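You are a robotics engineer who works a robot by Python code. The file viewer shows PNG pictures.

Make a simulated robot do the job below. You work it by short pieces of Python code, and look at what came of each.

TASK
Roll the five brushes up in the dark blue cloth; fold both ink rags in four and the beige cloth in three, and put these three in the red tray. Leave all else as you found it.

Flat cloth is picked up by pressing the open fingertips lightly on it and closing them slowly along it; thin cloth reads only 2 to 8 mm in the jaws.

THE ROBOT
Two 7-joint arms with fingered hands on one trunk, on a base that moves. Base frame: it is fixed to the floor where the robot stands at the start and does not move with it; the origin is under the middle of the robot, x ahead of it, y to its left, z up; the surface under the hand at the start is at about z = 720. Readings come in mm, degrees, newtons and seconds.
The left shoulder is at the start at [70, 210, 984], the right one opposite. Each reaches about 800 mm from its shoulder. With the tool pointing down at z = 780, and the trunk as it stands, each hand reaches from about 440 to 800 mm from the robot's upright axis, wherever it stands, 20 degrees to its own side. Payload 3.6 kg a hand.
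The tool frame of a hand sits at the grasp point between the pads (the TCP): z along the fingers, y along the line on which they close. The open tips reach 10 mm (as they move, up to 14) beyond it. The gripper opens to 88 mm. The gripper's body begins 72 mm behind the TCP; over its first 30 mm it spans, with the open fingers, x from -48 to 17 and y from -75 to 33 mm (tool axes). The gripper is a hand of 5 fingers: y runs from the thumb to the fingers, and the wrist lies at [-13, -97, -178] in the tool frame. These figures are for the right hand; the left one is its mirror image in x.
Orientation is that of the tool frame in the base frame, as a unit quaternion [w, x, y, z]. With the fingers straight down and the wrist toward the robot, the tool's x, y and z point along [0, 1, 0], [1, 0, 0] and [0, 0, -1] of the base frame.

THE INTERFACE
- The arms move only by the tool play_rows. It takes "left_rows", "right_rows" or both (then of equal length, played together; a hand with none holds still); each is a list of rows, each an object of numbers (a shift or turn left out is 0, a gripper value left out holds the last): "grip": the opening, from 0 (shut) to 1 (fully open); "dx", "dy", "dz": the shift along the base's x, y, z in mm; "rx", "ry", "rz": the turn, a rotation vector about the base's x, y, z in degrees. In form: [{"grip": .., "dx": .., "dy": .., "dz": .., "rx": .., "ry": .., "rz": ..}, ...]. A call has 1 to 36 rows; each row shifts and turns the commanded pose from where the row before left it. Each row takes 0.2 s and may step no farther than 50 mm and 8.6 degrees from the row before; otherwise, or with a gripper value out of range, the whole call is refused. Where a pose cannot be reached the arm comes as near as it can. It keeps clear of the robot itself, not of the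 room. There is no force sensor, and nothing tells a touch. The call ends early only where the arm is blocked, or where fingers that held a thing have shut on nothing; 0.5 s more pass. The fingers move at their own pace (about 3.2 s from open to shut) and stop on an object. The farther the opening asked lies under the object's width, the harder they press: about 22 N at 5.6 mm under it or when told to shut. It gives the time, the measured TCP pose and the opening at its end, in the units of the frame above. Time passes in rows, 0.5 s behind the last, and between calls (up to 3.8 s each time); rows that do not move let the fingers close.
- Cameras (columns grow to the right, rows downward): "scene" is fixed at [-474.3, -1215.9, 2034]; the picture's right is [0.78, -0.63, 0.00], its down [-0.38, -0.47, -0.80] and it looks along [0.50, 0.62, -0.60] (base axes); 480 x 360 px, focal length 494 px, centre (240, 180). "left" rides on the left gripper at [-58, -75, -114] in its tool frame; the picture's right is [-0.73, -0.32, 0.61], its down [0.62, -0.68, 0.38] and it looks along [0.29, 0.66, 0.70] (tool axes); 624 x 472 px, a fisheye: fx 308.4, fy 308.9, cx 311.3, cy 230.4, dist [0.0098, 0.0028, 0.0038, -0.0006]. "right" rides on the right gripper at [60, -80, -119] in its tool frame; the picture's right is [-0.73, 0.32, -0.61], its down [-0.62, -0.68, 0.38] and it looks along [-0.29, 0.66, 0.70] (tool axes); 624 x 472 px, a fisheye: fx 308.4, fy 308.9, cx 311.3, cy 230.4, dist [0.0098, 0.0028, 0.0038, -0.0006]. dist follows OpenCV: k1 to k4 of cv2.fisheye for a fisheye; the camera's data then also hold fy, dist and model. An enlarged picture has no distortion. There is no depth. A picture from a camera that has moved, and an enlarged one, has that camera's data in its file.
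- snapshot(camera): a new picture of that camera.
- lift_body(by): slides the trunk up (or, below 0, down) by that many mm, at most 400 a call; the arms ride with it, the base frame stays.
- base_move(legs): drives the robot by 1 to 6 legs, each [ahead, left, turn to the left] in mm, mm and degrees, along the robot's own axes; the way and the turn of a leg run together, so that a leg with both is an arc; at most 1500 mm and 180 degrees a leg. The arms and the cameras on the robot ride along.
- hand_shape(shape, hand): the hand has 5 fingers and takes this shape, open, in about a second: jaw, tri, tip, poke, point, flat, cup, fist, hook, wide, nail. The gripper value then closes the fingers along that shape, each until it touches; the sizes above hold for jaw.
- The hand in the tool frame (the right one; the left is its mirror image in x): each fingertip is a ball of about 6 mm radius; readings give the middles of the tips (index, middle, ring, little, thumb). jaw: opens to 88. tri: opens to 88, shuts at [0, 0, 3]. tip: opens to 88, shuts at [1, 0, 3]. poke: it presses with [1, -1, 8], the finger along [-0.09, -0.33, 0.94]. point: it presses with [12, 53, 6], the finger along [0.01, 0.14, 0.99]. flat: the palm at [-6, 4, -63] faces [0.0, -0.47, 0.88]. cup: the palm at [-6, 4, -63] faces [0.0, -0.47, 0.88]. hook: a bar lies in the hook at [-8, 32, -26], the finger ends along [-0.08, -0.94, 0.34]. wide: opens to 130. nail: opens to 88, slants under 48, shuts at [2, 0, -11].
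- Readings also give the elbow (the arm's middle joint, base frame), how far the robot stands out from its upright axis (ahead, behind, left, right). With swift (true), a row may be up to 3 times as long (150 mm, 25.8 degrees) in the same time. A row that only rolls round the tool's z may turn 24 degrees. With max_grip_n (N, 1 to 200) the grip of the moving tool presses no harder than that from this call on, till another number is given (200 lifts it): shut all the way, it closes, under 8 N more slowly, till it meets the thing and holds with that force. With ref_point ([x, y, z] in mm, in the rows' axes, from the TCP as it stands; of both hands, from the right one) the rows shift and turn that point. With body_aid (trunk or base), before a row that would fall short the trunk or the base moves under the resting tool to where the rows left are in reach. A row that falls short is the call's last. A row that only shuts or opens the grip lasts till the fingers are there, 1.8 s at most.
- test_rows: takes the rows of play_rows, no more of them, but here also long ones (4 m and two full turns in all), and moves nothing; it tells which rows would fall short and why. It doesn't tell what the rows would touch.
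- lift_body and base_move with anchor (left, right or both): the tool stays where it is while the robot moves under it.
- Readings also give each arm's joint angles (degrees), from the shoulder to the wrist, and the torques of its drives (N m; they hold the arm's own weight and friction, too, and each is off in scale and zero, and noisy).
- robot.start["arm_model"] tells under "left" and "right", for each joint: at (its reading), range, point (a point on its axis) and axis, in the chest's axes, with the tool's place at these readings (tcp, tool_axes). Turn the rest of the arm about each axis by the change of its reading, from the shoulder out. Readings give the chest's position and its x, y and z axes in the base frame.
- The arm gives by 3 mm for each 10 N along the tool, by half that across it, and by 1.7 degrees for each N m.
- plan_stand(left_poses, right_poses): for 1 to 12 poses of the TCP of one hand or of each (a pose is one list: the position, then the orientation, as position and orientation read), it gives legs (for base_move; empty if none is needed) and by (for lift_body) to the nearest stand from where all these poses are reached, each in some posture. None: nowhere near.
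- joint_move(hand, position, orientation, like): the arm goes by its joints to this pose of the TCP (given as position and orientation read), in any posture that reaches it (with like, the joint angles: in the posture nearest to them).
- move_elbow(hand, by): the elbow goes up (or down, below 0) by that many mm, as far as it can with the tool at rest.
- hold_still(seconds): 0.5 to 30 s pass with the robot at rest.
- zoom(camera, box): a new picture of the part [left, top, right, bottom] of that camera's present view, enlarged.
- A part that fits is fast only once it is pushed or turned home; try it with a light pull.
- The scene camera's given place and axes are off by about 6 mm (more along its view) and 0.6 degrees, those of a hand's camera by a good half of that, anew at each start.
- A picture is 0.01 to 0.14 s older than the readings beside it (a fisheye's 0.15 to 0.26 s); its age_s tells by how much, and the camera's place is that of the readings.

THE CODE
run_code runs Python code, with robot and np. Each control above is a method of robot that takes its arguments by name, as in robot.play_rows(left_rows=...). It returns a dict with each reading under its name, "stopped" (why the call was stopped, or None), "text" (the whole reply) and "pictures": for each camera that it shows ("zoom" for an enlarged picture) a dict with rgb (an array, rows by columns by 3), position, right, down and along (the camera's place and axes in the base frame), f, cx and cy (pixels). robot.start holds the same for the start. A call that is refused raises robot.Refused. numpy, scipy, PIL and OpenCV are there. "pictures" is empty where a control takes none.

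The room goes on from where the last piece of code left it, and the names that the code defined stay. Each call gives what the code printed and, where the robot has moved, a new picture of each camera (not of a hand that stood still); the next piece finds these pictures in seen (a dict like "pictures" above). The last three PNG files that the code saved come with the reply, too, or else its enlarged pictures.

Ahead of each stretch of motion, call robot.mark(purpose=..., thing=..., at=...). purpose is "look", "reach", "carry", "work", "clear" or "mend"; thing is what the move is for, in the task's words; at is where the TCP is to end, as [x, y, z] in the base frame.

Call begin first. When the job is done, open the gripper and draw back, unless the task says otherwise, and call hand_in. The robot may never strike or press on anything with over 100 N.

Request:
begin()

```text
The code runs in /workdir/runs/start0.
t: 0.0
left_position: [531.0, 203.2, 952.7]
left_orientation: [0.0, 0.707, 0.707, 0.0]
left_finger_gap: 87.9
left_shape: jaw
left_fingertips: [[-4.6, 49.2, 2.1], [9.1, 49.3, 2.9], [22.5, 50.2, -0.5], [35.3, 47.6, -15.8], [0.7, -49.4, 0.8]]
left_joint angles: [133.9, 50.8, -117.3, 110.2, 86.3, -67.8, 59.1]
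left_joint torques: [9.85, -3.8, 6.11, -2.68, -0.44, 0.2, 0.03]
left_elbow: [234.0, 432.0, 1123.0]
right_position: [562.0, -174.5, 927.3]
right_orientation: [-0.001, 0.707, 0.707, -0.001]
right_finger_gap: 87.6
right_shape: jaw
right_fingertips: [[4.3, 48.4, 1.6], [-9.4, 50.5, 2.3], [-23.2, 50.0, -0.6], [-35.8, 48.6, -15.6], [-0.4, -50.5, 1.2]]
right_joint angles: [122.0, 45.7, -109.0, 104.7, 80.3, -69.2, 61.4]
right_joint torques: [12.42, -3.29, 6.62, -0.7, -0.4, -0.04, -0.18]
right_elbow: [273.0, -411.0, 1100.0]
trunk travel left (down, up): [-520.0, 420.0]
robot x, y, heading: [0.8, 0.5, 0.1]
stands out: [630.0, 270.0, 510.0, 480.0]
chest position: [2.8, 0.1, 983.8]
chest axes: [[1.0, 0.0, -0.0028], [0.0, 1.0, -0.0001], [0.0028, 0.0001, 1.0]]
at 0 s; pictures: scene, right, left
```

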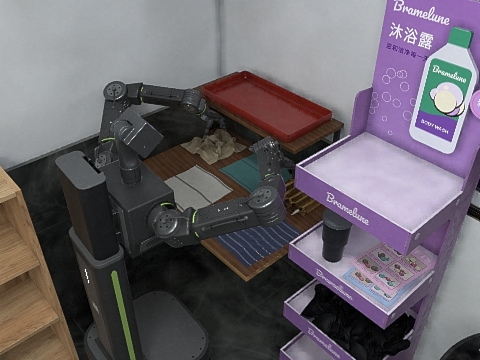

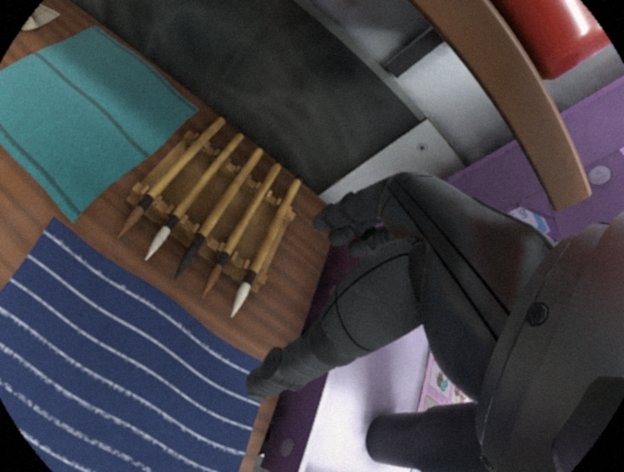

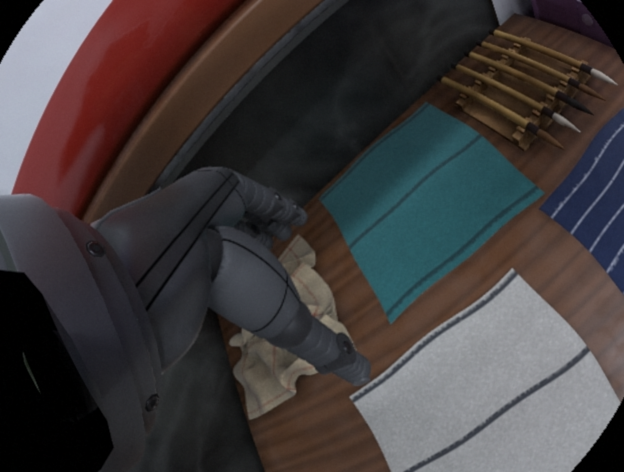

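```python
print(robot.start.keys())
for k,v in robot.start.items():
    if k not in ('pictures','text'): print(k, v)
for c,p in robot.start['pictures'].items():
    print(c,{k:v for k,v in p.items() if k!='rgb'})
z=robot.zoom(camera='scene', box=[140,60,360,290])
print({k:v for k,v in z['pictures']['zoom'].items() if k!='rgb'}, z['pictures']['zoom']['rgb'].shape)
```

```text
dict_keys(['stopped', 'text', 't', 'left_position', 'left_orientation', 'left_finger_gap', 'left_shape', 'left_fingertips', 'left_joint angles', 'left_joint torques', 'left_elbow', 'right_position', 'right_orientation', 'right_finger_gap', 'right_shape', 'right_fingertips', 'right_joint angles', 'right_joint torques', 'right_elbow', 'trunk travel left (down, up)', 'robot x, y, heading', 'stands out', 'chest position', 'chest axes', 'pictures', 'arm_model'])
stopped None
t 0.0
left_position [531.0, 203.2, 952.7]
left_orientation [0.0, 0.707, 0.707, 0.0]
left_finger_gap 87.9
left_shape jaw
left_fingertips [[-4.6, 49.2, 2.1], [9.1, 49.3, 2.9], [22.5, 50.2, -0.5], [35.3, 47.6, -15.8], [0.7, -49.4, 0.8]]
left_joint angles [133.9, 50.8, -117.3, 110.2, 86.3, -67.8, 59.1]
left_joint torques [9.85, -3.8, 6.11, -2.68, -0.44, 0.2, 0.03]
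left_elbow [234.0, 432.0, 1123.0]
right_position [562.0, -174.5, 927.3]
right_orientation [-0.001, 0.707, 0.707, -0.001]
right_finger_gap 87.6
right_shape jaw
right_fingertips [[4.3, 48.4, 1.6], [-9.4, 50.5, 2.3], [-23.2, 50.0, -0.6], [-35.8, 48.6, -15.6], [-0.4, -50.5, 1.2]]
right_joint angles [122.0, 45.7, -109.0, 104.7, 80.3, -69.2, 61.4]
right_joint torques [12.42, -3.29, 6.62, -0.7, -0.4, -0.04, -0.18]
right_elbow [273.0, -411.0, 1100.0]
trunk travel left (down, up) [-520.0, 420.0]
robot x, y, heading [0.8, 0.5, 0.1]
stands out [630.0, 270.0, 510.0, 480.0]
chest position [2.8, 0.1, 983.8]
chest axes [[1.0, 0.0, -0.0028], [0.0, 1.0, -0.0001], [0.0028, 0.0001, 1.0]]
arm_model {'left': {'at': [133.86, 50.8, -117.33, 110.2, 86.25, -67.76, 59.1], 'range': [[-66.0, 170.0], [-23.0, 147.0], [-147.0, 147.0], [2.0, 144.0], [-164.0, 164.0], [-81.0, 81.0], [-172.0, 172.0]], 'point': [[67.2, 142.2, 0.4], [67.2, 210.2, 0.4], [109.1, 281.5, 40.8], [230.4, 431.5, 139.4], [307.5, 373.0, 151.8], [427.7, 215.7, 149.3], [461.1, 215.7, 105.5]], 'axis': [[0.0, -1.0, -0.0001], [-0.6949, -0.0001, 0.7191], [-0.4545, -0.7749, -0.4393], [0.3615, 0.2903, -0.886], [-0.607, 0.7946, 0.0126], [-0.6825, -0.5132, -0.5203], [-0.6064, 0.0004, 0.7951]], 'slides': [False, False, False, False, False, False, False], 'tcp': [525.6, 203.0, -28.0], 'tool_axes': [[0.0006, 1.0, 0.0], [1.0, -0.0006, 0.0058], [0.0058, 0.0, -1.0]]}, 'right': {'at': [121.95, 45.71, -108.98, 104.66, 80.3, -69.16, 61.36], 'range': [[-66.0, 170.0], [-23.0, 147.0], [-147.0, 147.0], [2.0, 144.0], [-164.0, 164.0], [-81.0, 81.0], [-172.0, 172.0]], 'point': [[67.2, -142.5, 0.3], [67.2, -210.4, 0.3], [121.7, -276.3, 34.5], [270.4, -410.8, 116.6], [345.9, -349.7, 126.6], [459.2, -187.3, 124.1], [492.5, -187.3, 80.4]], 'axis': [[0.0, -1.0, -0.0001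], [0.5316, 0.0001, -0.847], [0.5914, -0.7159, 0.3711], [-0.3055, 0.227, 0.9247], [0.5722, 0.82, -0.0122], [0.6987, -0.4797, 0.5308], [0.6049, -0.0002, -0.7963]], 'slides': [False, False, False, False, False, False, False], 'tcp': [556.8, -174.7, -53.3], 'tool_axes': [[0.0004, 1.0, 0.0001], [1.0, -0.0004, 0.0039], [0.0039, 0.0001, -1.0]]}}
scene {'position': array([ -474.3, -1215.9,  2034. ]), 'right': array([ 0.7762, -0.6305,  0.    ]), 'down': array([-0.3799, -0.4678, -0.798 ]), 'along': array([ 0.5031,  0.6195, -0.6026]), 'f': 494.5, 'cx': 240.0, 'cy': 180.0, 'age_s': 0.019}
right {'position': array([ 482.1, -114.4, 1045.6]), 'right': array([ 0.3231, -0.7253,  0.6078]), 'down': array([-0.6814, -0.624 , -0.3824]), 'along': array([ 0.6568, -0.2906, -0.6958]), 'f': 308.4, 'cx': 311.3, 'cy': 230.4, 'fy': 308.9, 'dist': array([ 0.0098,  0.0028,  0.0038, -0.0006]), 'model': 'fisheye', 'age_s': 0.199}
left {'position': array([ 456.8,  145.8, 1068.6]), 'right': array([-0.3223, -0.7266, -0.6068]), 'down': array([-0.6803,  0.6235, -0.3852]), 'along': array([ 0.6582,  0.2887, -0.6953]), 'f': 308.4, 'cx': 311.3, 'cy': 230.4, 'fy': 308.9, 'dist': array([ 0.0098,  0.0028,  0.0038, -0.0006]), 'model': 'fisheye', 'age_s': 0.21}
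{'position': array([ -474.3, -1215.9,  2034. ]), 'right': array([ 0.7762, -0.6305,  0.    ]), 'down': array([-0.3799, -0.4678, -0.798 ]), 'along': array([ 0.5031,  0.6195, -0.6026]), 'f': 774.1, 'cx': 224.3, 'cy': 187.8, 'age_s': 0.019} (360, 480, 3)
at 0 s; pictures: 002_zoom.png
```

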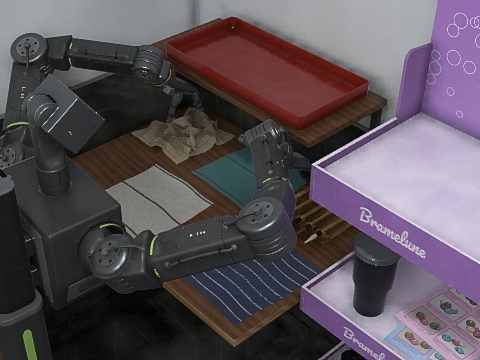

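```python
import cv2
from PIL import Image
def save(img,name,scale=1):
    im=Image.fromarray(np.asarray(img).astype(np.uint8))
    if scale!=1: im=im.resize((int(im.width*scale),int(im.height*scale)),Image.LANCZOS)
    im.save(name)
Z={}
for n,(c,b) in dict(a=('scene',[160,115,270,198]),b=('scene',[140,150,250,233]),c=('scene',[210,180,340,290])).items():
    Z[n]=robot.zoom(camera=c,box=b)['pictures']['zoom']
    save(Z[n]['rgb'],f'z{n}.png',2)
```

```text
at 0 s; pictures: za.png, zb.png, zc.png
```

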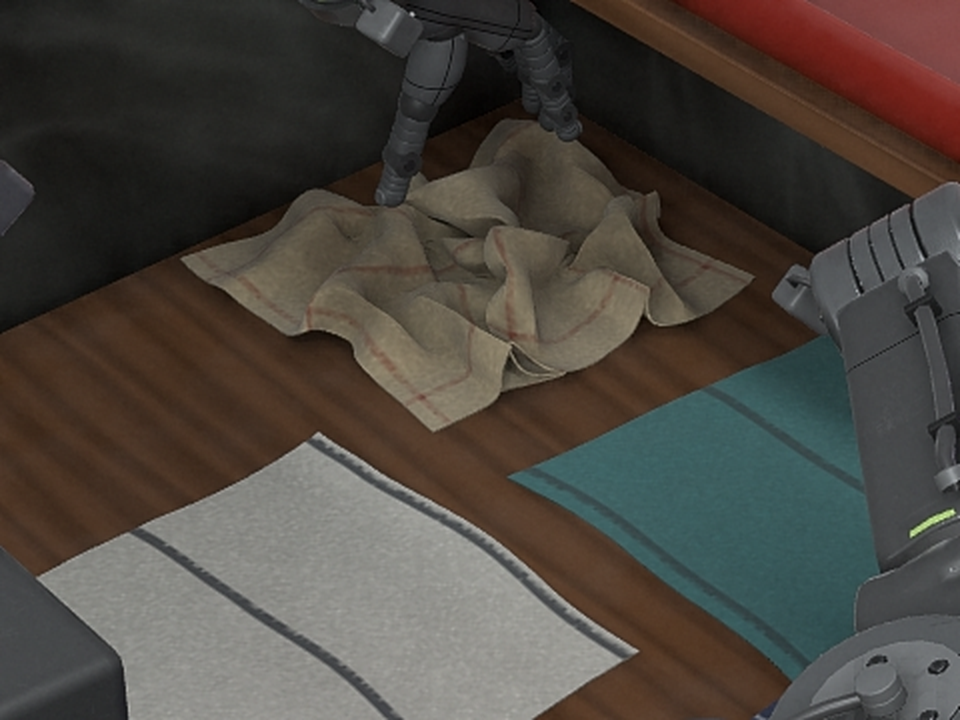

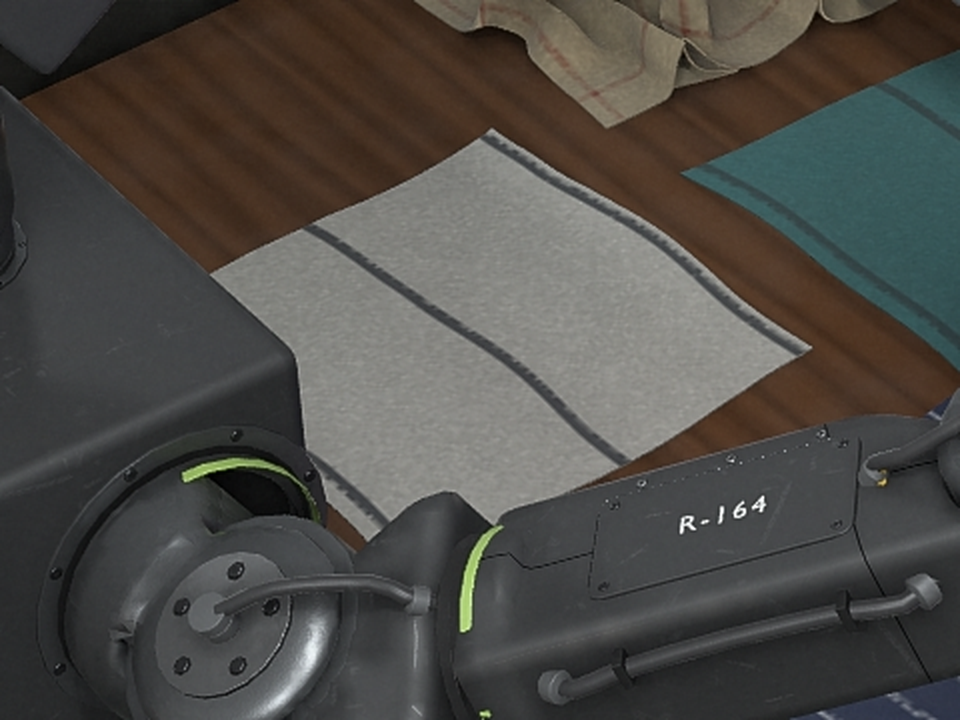

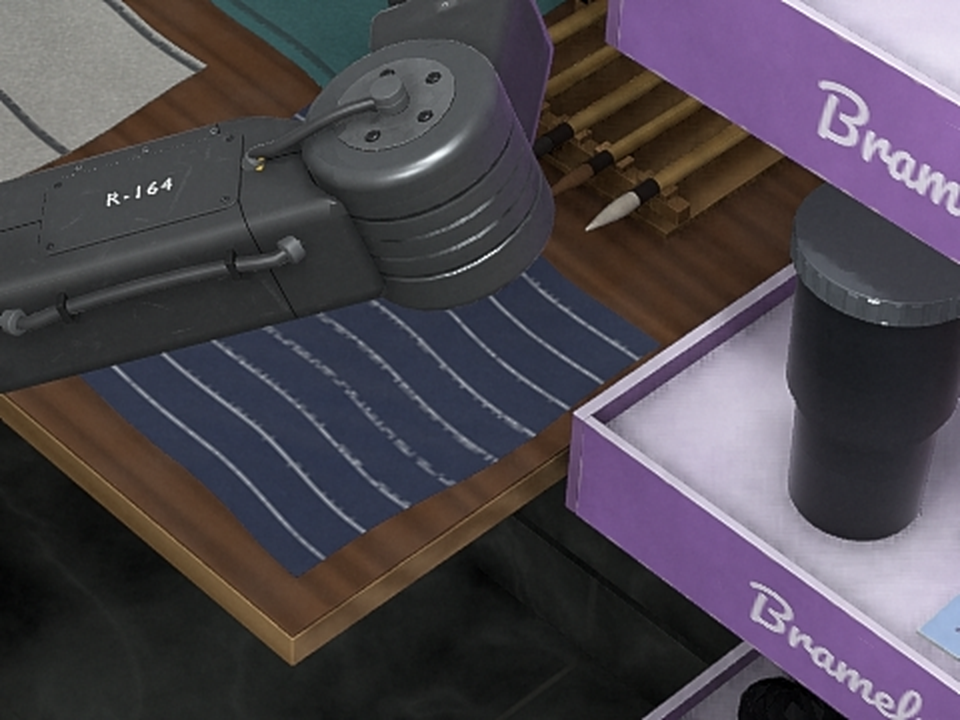

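```python
def ray(p,u,v):
    x=(u-p['cx'])/p['f']; y=(v-p['cy'])/p.get('fy',p['f'])
    if p.get('model')=='fisheye':
        td=np.hypot(x,y); t=td; k=p['dist']
        for _ in range(20):
            t=td/(1+k[0]*t**2+k[1]*t**4+k[2]*t**6+k[3]*t**8)
        s=np.sin(t)/max(td,1e-9); d=np.array([x*s,y*s,np.cos(t)])
    else: d=np.array([x,y,1.])
    d=d[0]*np.array(p['right'])+d[1]*np.array(p['down'])+d[2]*np.array(p['along'])
    return np.array(p['position'],float), d/np.linalg.norm(d)
def onz(p,u,v,z=720):
    o,d=ray(p,u,v); return o+d*(z-o[2])/d[2]
def proj(p,P):
    P=np.asarray(P,float); q=P-np.array(p['position'])
    X=q@np.array(p['right']);Y=q@np.array(p['down']);Zc=q@np.array(p['along'])
    if p.get('model')=='fisheye':
        r=np.hypot(X,Y); t=np.arctan2(r,Zc); k=p['dist']
        td=t*(1+k[0]*t**2+k[1]*t**4+k[2]*t**6+k[3]*t**8)
        s=td/np.maximum(r,1e-9)
        u=p['cx']+p['f']*X*s; v=p['cy']+p.get('fy',p['f'])*Y*s
        bad=t>1.5
    else:
        u=p['cx']+p['f']*X/Zc; v=p['cy']+p['f']*Y/Zc; bad=Zc<=0
    u=np.where(bad,-1e4,u); v=np.where(bad,-1e4,v)
    return np.stack([u,v],-1)
def tri(*obs):
    A=np.zeros((3,3));b=np.zeros(3);R=[]
    for p,u,v in obs:
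        o,d=ray(p,u,v); M=np.eye(3)-np.outer(d,d); A+=M;b+=M@o;R.append((o,d))
    X=np.linalg.solve(A,b)
    return X,[round(float(np.linalg.norm(np.cross(X-o,d))),1) for o,d in R]
def ortho(p,z=720,xr=(200,850),yr=(-500,500),s=1.0,grid=50,gain=1.0,name=None,marks=()):
    # picture: up = +x, left = +y
    xs=np.arange(xr[1],xr[0],-1/s); ys=np.arange(yr[1],yr[0],-1/s)
    X,Y=np.meshgrid(xs,ys,indexing='ij')
    uv=proj(p,np.stack([X,Y,np.full_like(X,z)],-1)).astype(np.float32)
    im=cv2.remap(np.ascontiguousarray(p['rgb']),uv[...,0],uv[...,1],cv2.INTER_CUBIC)
    im=np.clip(im.astype(float)*gain,0,255).astype(np.uint8)
    if grid:
        ov=im.copy()
        for x in range(int(np.ceil(xr[0]/grid))*grid,int(xr[1])+1,grid):
            r=int(round((xr[1]-x)*s)); cv2.line(ov,(0,r),(im.shape[1],r),(255,255,0),1)
        for y in range(int(np.ceil(yr[0]/grid))*grid,int(yr[1])+1,grid):
            c=int(round((yr[1]-y)*s)); cv2.line(ov,(c,0),(c,im.shape[0]),(255,255,0),1)
        im=cv2.addWeighted(ov,0.25,im,0.75,0)
        for x in range(int(np.ceil(xr[0]/grid))*grid,int(xr[1])+1,grid):
            r=int(round((xr[1]-x)*s)); cv2.putText(im,str(x),(2,r-2),0,0.4,(255,255,0),1)
        for y in range(int(np.ceil(yr[0]/grid))*grid,int(yr[1])+1,grid):
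            c=int(round((yr[1]-y)*s)); cv2.putText(im,str(y),(c+2,12),0,0.4,(255,255,0),1)
    for m in marks:
        cv2.circle(im,(int(round((yr[1]-m[1])*s)),int(round((xr[1]-m[0])*s))),3,(255,0,255),-1)
    if name: save(im,name)
    return im
S0=robot.start['pictures']
zs=robot.zoom(camera='scene', box=[140,110,360,285])['pictures']['zoom']
ortho(zs,name='o1.png',gain=1.3); ortho(S0['left'],name='o2.png',gain=1.3); ortho(S0['right'],name='o3.png',gain=1.2)
```

```text
at 0 s; pictures: o1.png, o2.png, o3.png
```

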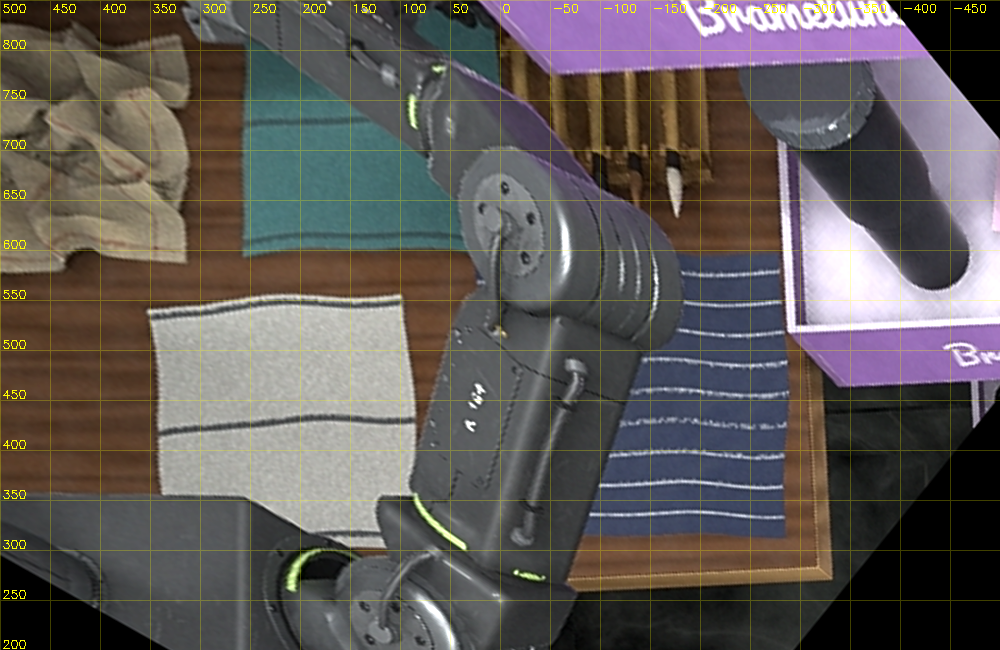

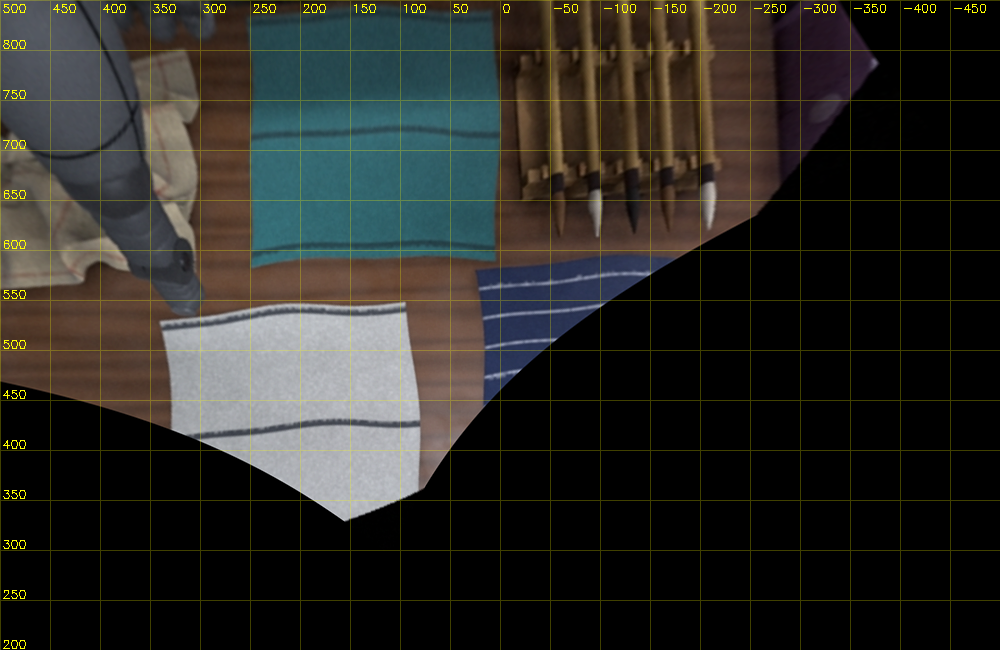

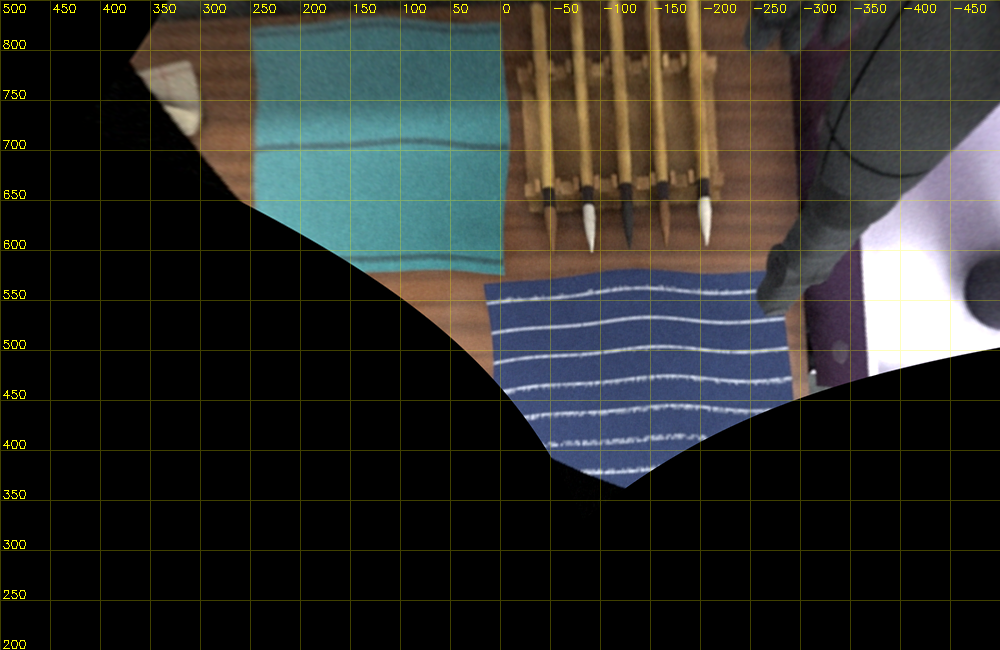

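```python
zs=robot.zoom(camera='scene', box=[130,60,370,290])['pictures']['zoom']
ortho(zs,xr=(200,950),yr=(-400,750),name='o1.png',gain=1.3)
zt=robot.zoom(camera='scene', box=[190,60,360,185])['pictures']['zoom']
save(zt['rgb'],'zt.png',2)
save(S0['scene']['rgb'],'s.png',2.5)
```

```text
at 0 s; pictures: o1.png, zt.png, s.png
```

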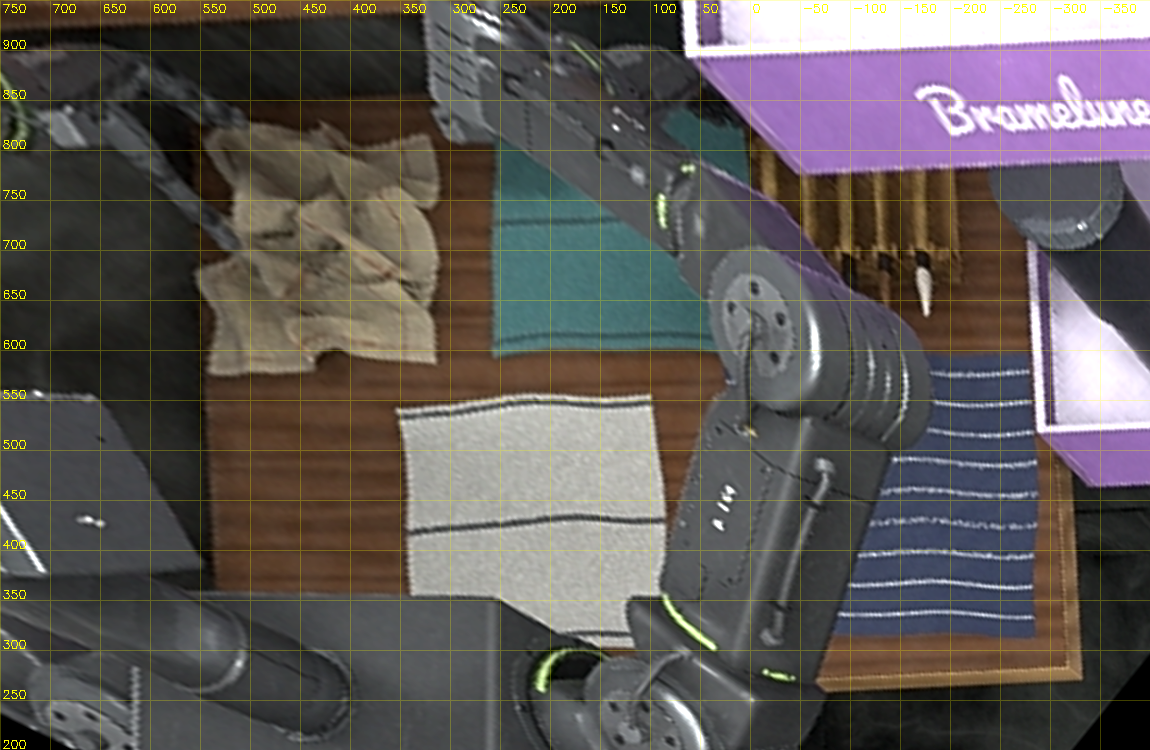

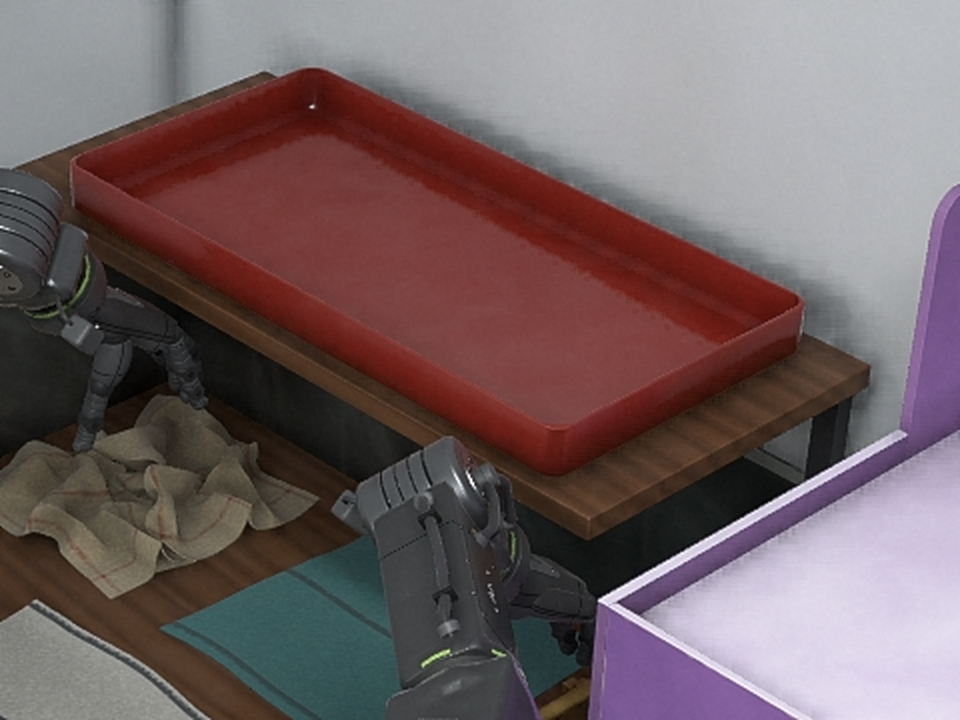

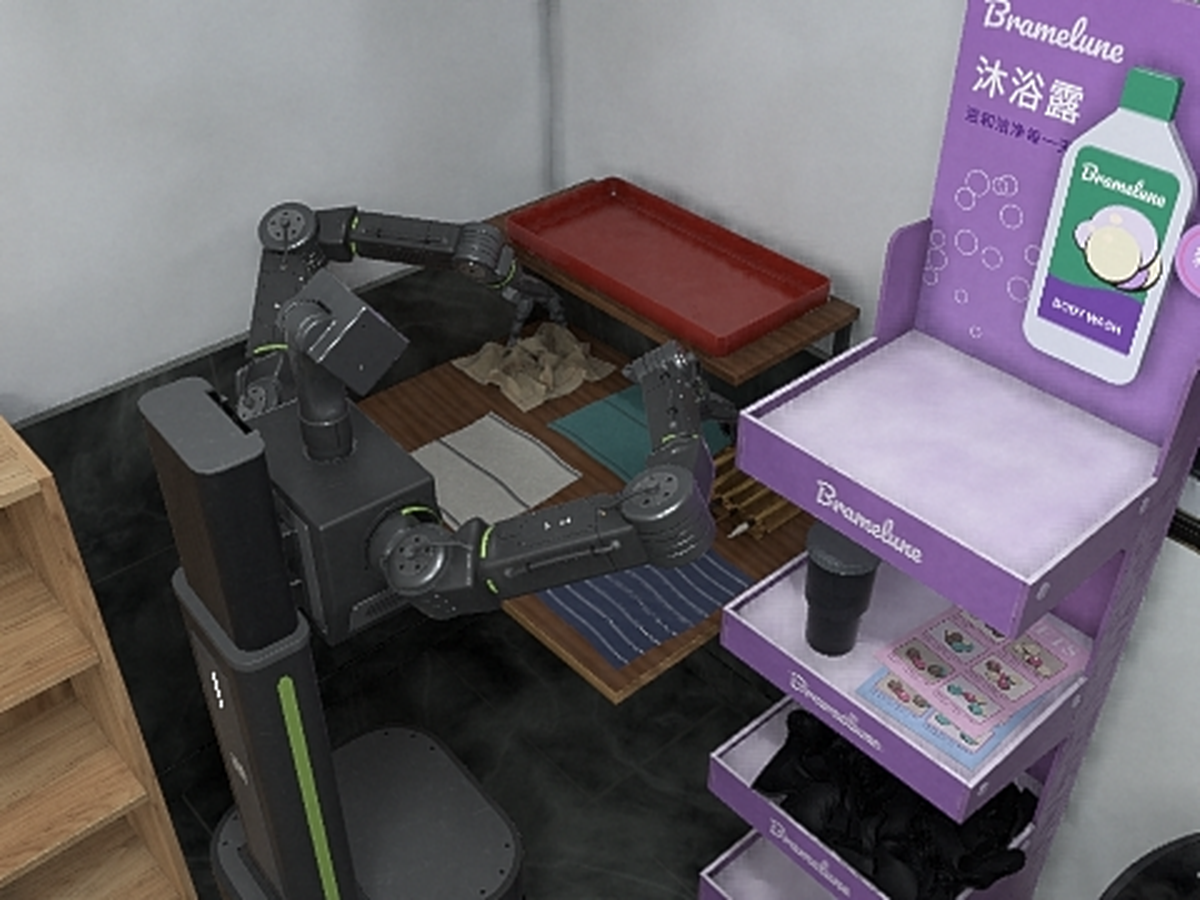

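```python
save(S0['right']['rgb'],'r.png',2); save(np.clip(S0['left']['rgb']*1.4,0,255),'l.png',2)
zb=robot.zoom(camera='right', box=[100,100,340,330])['pictures']['zoom']
print(zb['rgb'].shape)
save(zb['rgb'],'zb.png',2)
```

```text
(624, 624, 3)
at 0 s; pictures: r.png, l.png, zb.png
```

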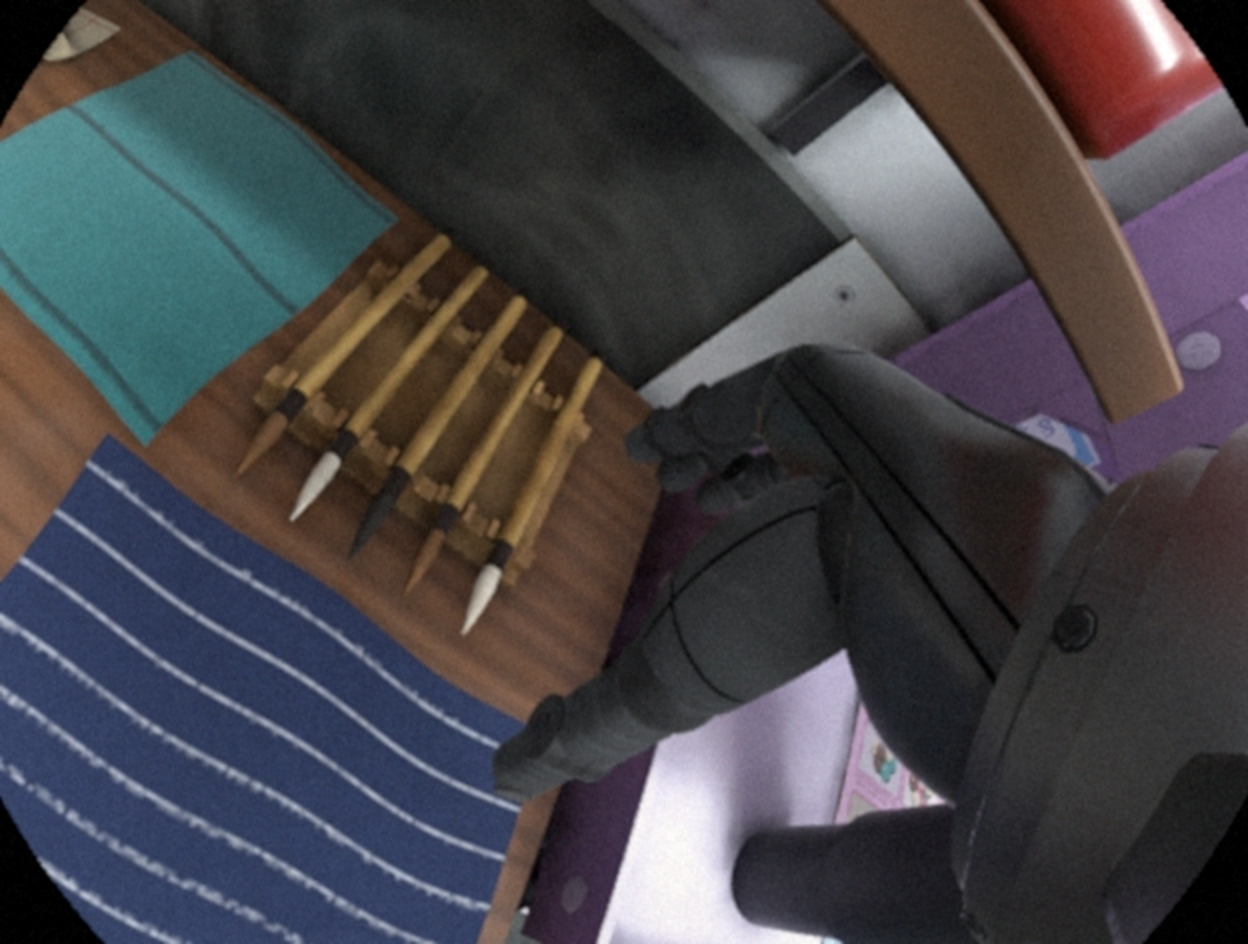

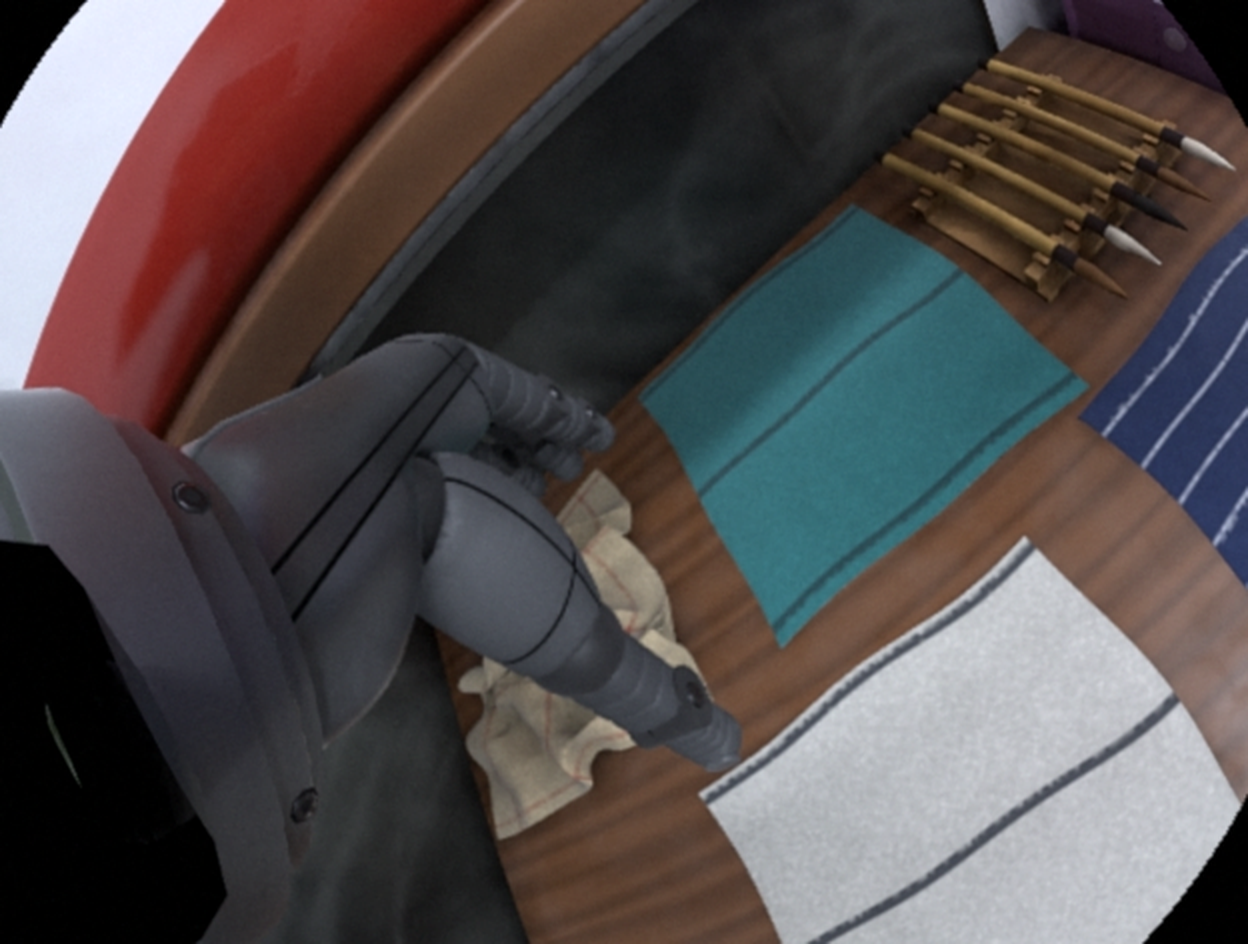

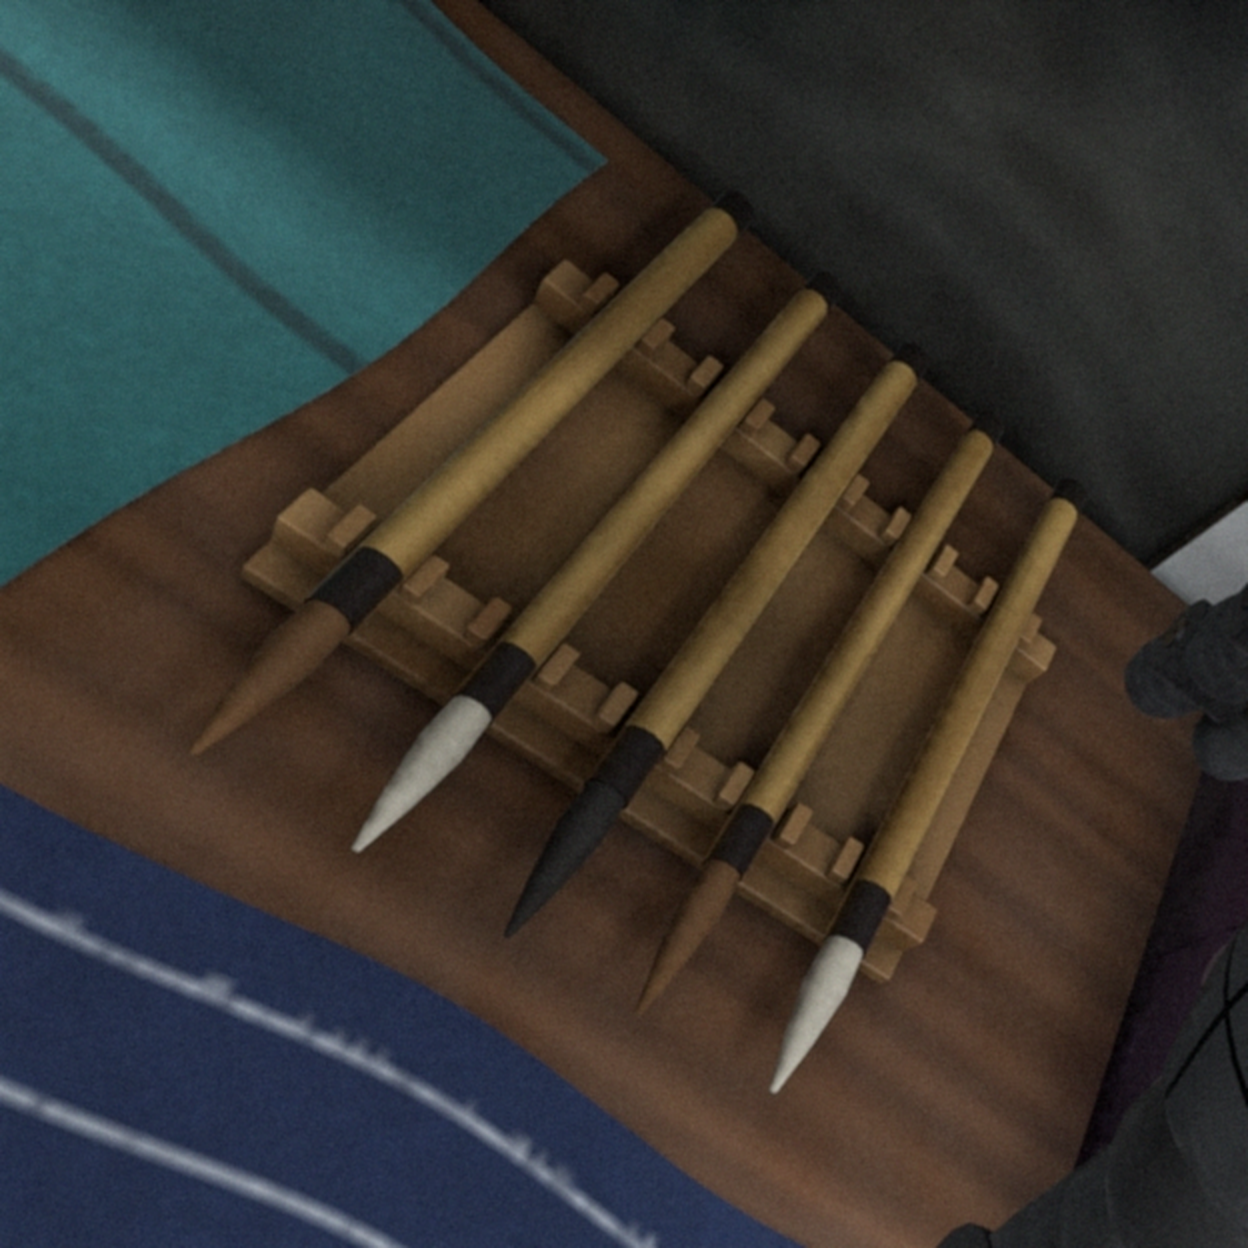

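```python
R0=S0['right'];L0=S0['left'];SC0=S0['scene']
print('shelf top corner',tri((R0,1183/2,388/2),(zt,589/2,518/2)))
print('shelf bot corner',tri((R0,1112/2,422/2),(zt,589/2,539/2)))
print('tray rim corner',tri((R0,1230/2,85/2),(zt,560/2,430/2)))
print('tray bot corner',tri((R0,1100/2,157/2),(zt,560/2,474/2)))
# cloth corners
print('teal near-left',tri((L0,782/2,647/2),(Z['a'],508/2,477/2)))
print('white far-left',tri((L0,699/2,795/2),(Z['a'],318/2,432/2)))
print('white far-right',tri((L0,1026/2,535/2),(Z['a'],639/2,651/2)))
print('teal near-right',tri((L0,1089/2,386/2),(R0,146/2,447/2)))
print('teal far-right',tri((L0,853/2,205/2),(R0,399/2,219/2)))
print('teal far-left',tri((L0,639/2,398/2),(R0,191/2,52/2)))
print('blue far-left',tri((L0,1080/2,417/2),(R0,108/2,434/2)))
print('beige far right',tri((L0,597/2,470/2),(R0,120/2,30/2),(Z['a'],754/2,276/2)))
for l,r in [((1127,297),(238,474)),((1161,264),(291,520)),((1187,229),(351,557)),((1212,200),(405,594)),((1236,169),(463,635))]:
    print('tip',tri((L0,l[0]/2,l[1]/2),(R0,r[0]/2,r[1]/2)))
for l,r in [((884,159),(445,240)),((914,133),(482,271)),((939,108),(520,300)),((964,88),(555,331)),((989,64),(595,362))]:
    print('end',tri((L0,l[0]/2,l[1]/2),(R0,r[0]/2,r[1]/2)))
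```

```text
shelf top corner (array([ 588.88657197, -210.52252924, 1062.19806895]), [5.5, 5.5])
shelf bot corner (array([ 589.67408011, -210.4519547 , 1045.20357273]), [6.2, 6.2])
tray rim corner (array([ 605.17698326, -166.78032947, 1100.31485243]), [4.9, 4.9])
tray bot corner (array([ 606.76917557, -166.45160112, 1067.42280879]), [4.0, 4.0])
teal near-left (array([581.17640494, 243.5497199 , 731.46931244]), [3.1, 3.1])
white far-left (array([523.86907662, 328.23786573, 740.20094196]), [1.0, 1.0])
white far-right (array([549.00095638,  93.49401861, 724.21337402]), [2.8, 2.8])
teal near-right (array([5.86095445e+02, 2.95950958e-01, 7.08045089e+02]), [7.0, 7.0])
teal far-right (array([847.62038914,   4.57013271, 705.42357544]), [2.9, 2.9])
teal far-left (array([829.36181741, 252.92613148, 715.93168158]), [3.2, 3.2])
blue far-left (array([574.78016444,  20.46983966, 711.76565406]), [6.5, 6.5])
beige far right (array([800.09279488, 314.87024072, 720.13540589]), [1.7, 9.3, 11.0])
tip (array([602.49612693, -54.14305404, 728.94894363]), [6.4, 6.4])
tip (array([602.73560509, -91.6532445 , 726.60279534]), [6.5, 6.5])
tip (array([ 607.7125005 , -129.56015101,  724.78367571]), [6.1, 6.1])
tip (array([ 609.78339734, -165.8495484 ,  723.04967833]), [5.8, 5.8])
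tip (array([ 611.86755836, -206.99750364,  720.85433212]), [6.9, 6.9])
end (array([841.50160398, -38.76139207, 726.84898356]), [3.6, 3.6])
end (array([842.35799554, -76.55398603, 726.87955666]), [3.6, 3.6])
end (array([ 847.21685528, -113.58969378,  726.06333627]), [3.8, 3.8])
end (array([ 851.96830578, -150.76917773,  721.60364463]), [3.7, 3.7])
end (array([ 856.84706812, -192.1058477 ,  720.81949693]), [3.6, 3.6])
at 0 s; pictures: none, as the robot has not moved
```

```python
np.set_printoptions(precision=1,suppress=True)
for n,(u,v) in dict(fr=(589,518),br=(869,365),bl=(264,71),l=(15,165)).items(): print('shelf',n,onz(zt,u/2,v/2,1062))
for n,(u,v) in dict(fr=(558,432),br=(803,300),bl=(310,66),fl=(68,163)).items(): print('tray rim',n,onz(zt,u/2,v/2,1100))
# line triangulation: lower tray left wall's top edge
def plane(p,a,b):
    o,d1=ray(p,*a);_,d2=ray(p,*b);n=np.cross(d1,d2);return o,n/np.linalg.norm(n)
def rayplane(p,uv,pl):
    o,d=ray(p,*uv);return o+d*((pl[0]-o)@pl[1])/(d@pl[1])
pl=plane(R0,(655/2,750/2),(598/2,940/2))
print(rayplane(Z['c'],(575/2,410/2),pl),rayplane(Z['c'],(795/2,268/2),pl))
for z in (750,800,850,900): print(z,onz(Z['c'],575/2,410/2,z),onz(Z['c'],795/2,268/2,z))
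for z in (1100,1150,1200,1250): print(z,onz(SC0,741/2.5,411/2.5,z),onz(SC0,876/2.5,338/2.5,z),onz(SC0,1030/2.5,583/2.5,z))
zz=robot.zoom(camera='scene', box=[0,150,240,360])['pictures']['zoom']; save(zz['rgb'],'a.png',2)
zr=robot.zoom(camera='right', box=[220,270,500,472])['pictures']['zoom']; save(zr['rgb'],'b.png',1.5)
```

```text
shelf fr [ 595.9 -203.1 1062. ]
shelf br [ 874.9 -188.  1062. ]
shelf bl [ 848.7  437.  1062. ]
shelf l [ 594.9  425.8 1062. ]
tray rim fr [ 607.1 -159.9 1100. ]
tray rim br [ 853.1 -142.  1100. ]
tray rim bl [ 830.8  356.7 1100. ]
tray rim fl [ 585.3  339.7 1100. ]
[ 478.8 -326.4  774.9] [ 664.1 -318.2  769.8]
750 [ 497.7 -308.8  750. ] [ 681.9 -304.2  750. ]
800 [ 459.8 -344.1  800. ] [ 636.8 -339.7  800. ]
850 [ 422.  -379.4  850. ] [ 591.8 -375.2  850. ]
900 [ 384.1 -414.7  900. ] [ 546.8 -410.7  900. ]
1100 [ 502.1 -306.3 1100. ] [ 777.6 -298.1 1100. ] [ 519.1 -741.2 1100. ]
1150 [ 449.8 -355.  1150. ] [ 710.6 -347.2 1150. ] [ 465.9 -766.7 1150. ]
1200 [ 397.5 -403.7 1200. ] [ 643.6 -396.3 1200. ] [ 412.7 -792.1 1200. ]
1250 [ 345.3 -452.4 1250. ] [ 576.6 -445.5 1250. ] [ 359.5 -817.5 1250. ]
at 0 s; pictures: a.png, b.png
```

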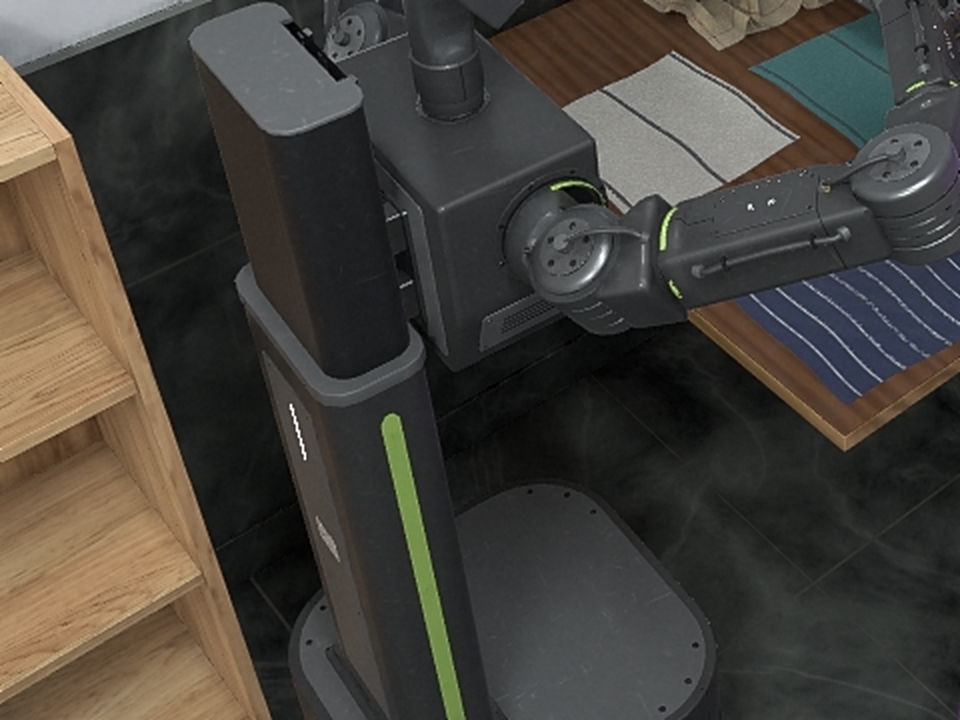

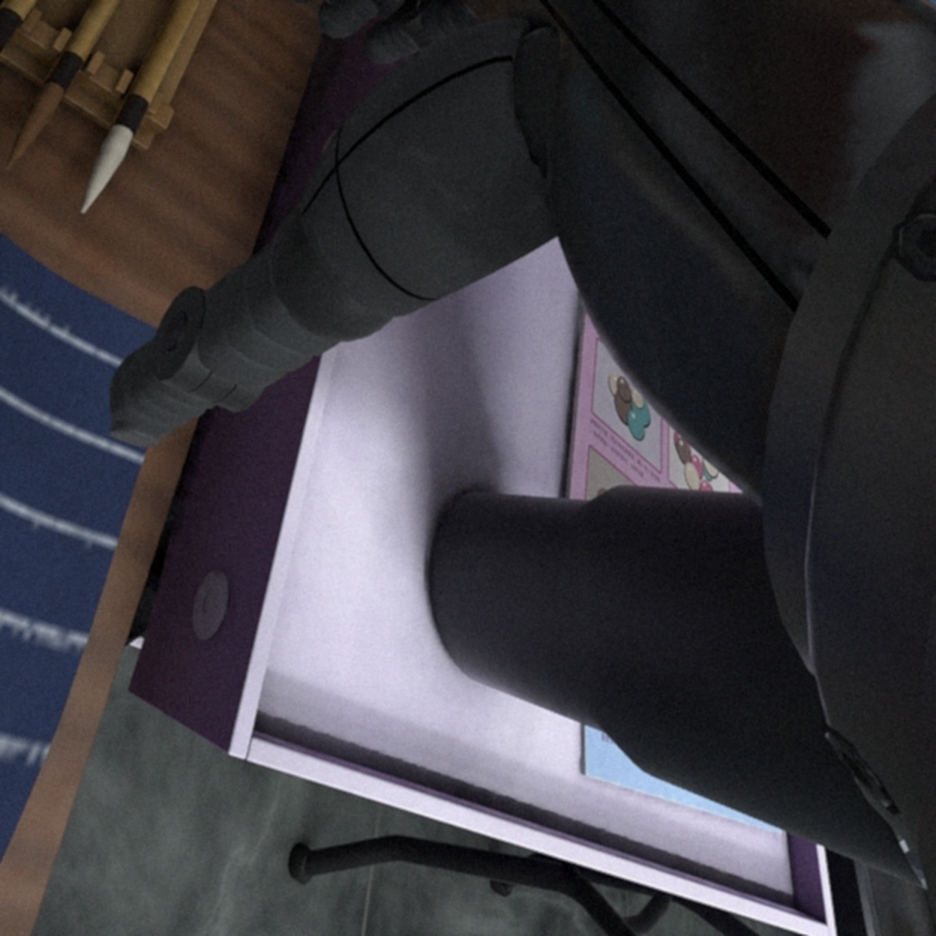

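```python
print('stand corner',tri((zr,229/1.5,753/1.5),(Z['c'],574/2,409/2)))
print('stand corner bottom',tri((zr,129/1.5,690/1.5),(Z['c'],567/2,506/2)))
print('cup base', onz(Z['c'],855/2,510/2,720), onz(zr,520/1.5,590/1.5,720))
for z in (900,1000,1100,1200,1300,1400):
    print(z,'rack',onz(zz,72/2,137/2,z),onz(zz,0,55/2,z),onz(zz,0,182/2,z))
# vertical edge of rack as a plane
print(onz(zz,270/2,719/2,0),onz(zz,270/2,719/2,300),onz(zz,270/2,719/2,500))
```

```text
stand corner (array([ 468.7, -327.7,  780.1]), [6.0, 6.0])
stand corner bottom (array([ 468.4, -329.2,  706.4]), [5.4, 5.4])
cup base [ 586.7 -443.5  720. ] [ 565.9 -538.5  720. ]
900 rack [-196.2  414.   900. ] [-206.2  619.   900. ] [-281.7  385.5  900. ]
1000 rack [-220.7  270.3 1000. ] [-229.8  457.2 1000. ] [-298.6  244.3 1000. ]
1100 rack [-245.2  126.5 1100. ] [-253.5  295.4 1100. ] [-315.6  103.1 1100. ]
1200 rack [-269.8  -17.2 1200. ] [-277.1  133.6 1200. ] [-332.6  -38.2 1200. ]
1300 rack [-294.3 -160.9 1300. ] [-300.8  -28.2 1300. ] [-349.6 -179.4 1300. ]
1400 rack [-318.8 -304.7 1400. ] [-324.4 -190.1 1400. ] [-366.6 -320.6 1400. ]
[-219.1  276.8    0. ] [-256.8   56.6  300. ] [-281.8  -90.1  500. ]
at 0 s; pictures: none, as the robot has not moved
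```

```python
z2=robot.zoom(camera='scene', box=[0,255,140,360])['pictures']['zoom']; save(np.clip(z2['rgb']*1.5,0,255),'a.png',2)
for y in (277,150,0,-150,-300,-450):
    out=[]
    for uv in [(55,147),(130,380),(199,572),(250,712)]:
        P=rayplane(zz,(uv[0]/2,uv[1]/2),(np.array([0,y,0.]),np.array([0,1.,0]))); out.append(P)
    print(y,*out)
ortho(zz,z=250,xr=(-500,500),yr=(-500,500),s=0.8,grid=100,gain=2,name='b.png')
```

```text
277 [-237.3  277.   991.6] [-243.4  277.   667.1] [-241.9  277.   331.4] [-239.7  277.    35.8]
150 [-257.5  150.  1080.3] [-263.   150.   783.4] [-261.6  150.   476.3] [-259.7  150.   205.8]
0 [-281.3    0.  1185. ] [-286.2    0.   920.7] [-285.     0.   647.3] [-283.3    0.   406.6]
-150 [-305.1 -150.  1289.7] [-309.4 -150.  1058.1] [-308.3 -150.   818.4] [-306.8 -150.   607.3]
-300 [-328.9 -300.  1394.5] [-332.6 -300.  1195.4] [-331.7 -300.   989.5] [-330.4 -300.   808.1]
-450 [-352.7 -450.  1499.2] [-355.8 -450.  1332.7] [-355.  -450.  1160.5] [-354.  -450.  1008.9]
at 0 s; pictures: a.png, b.png
```

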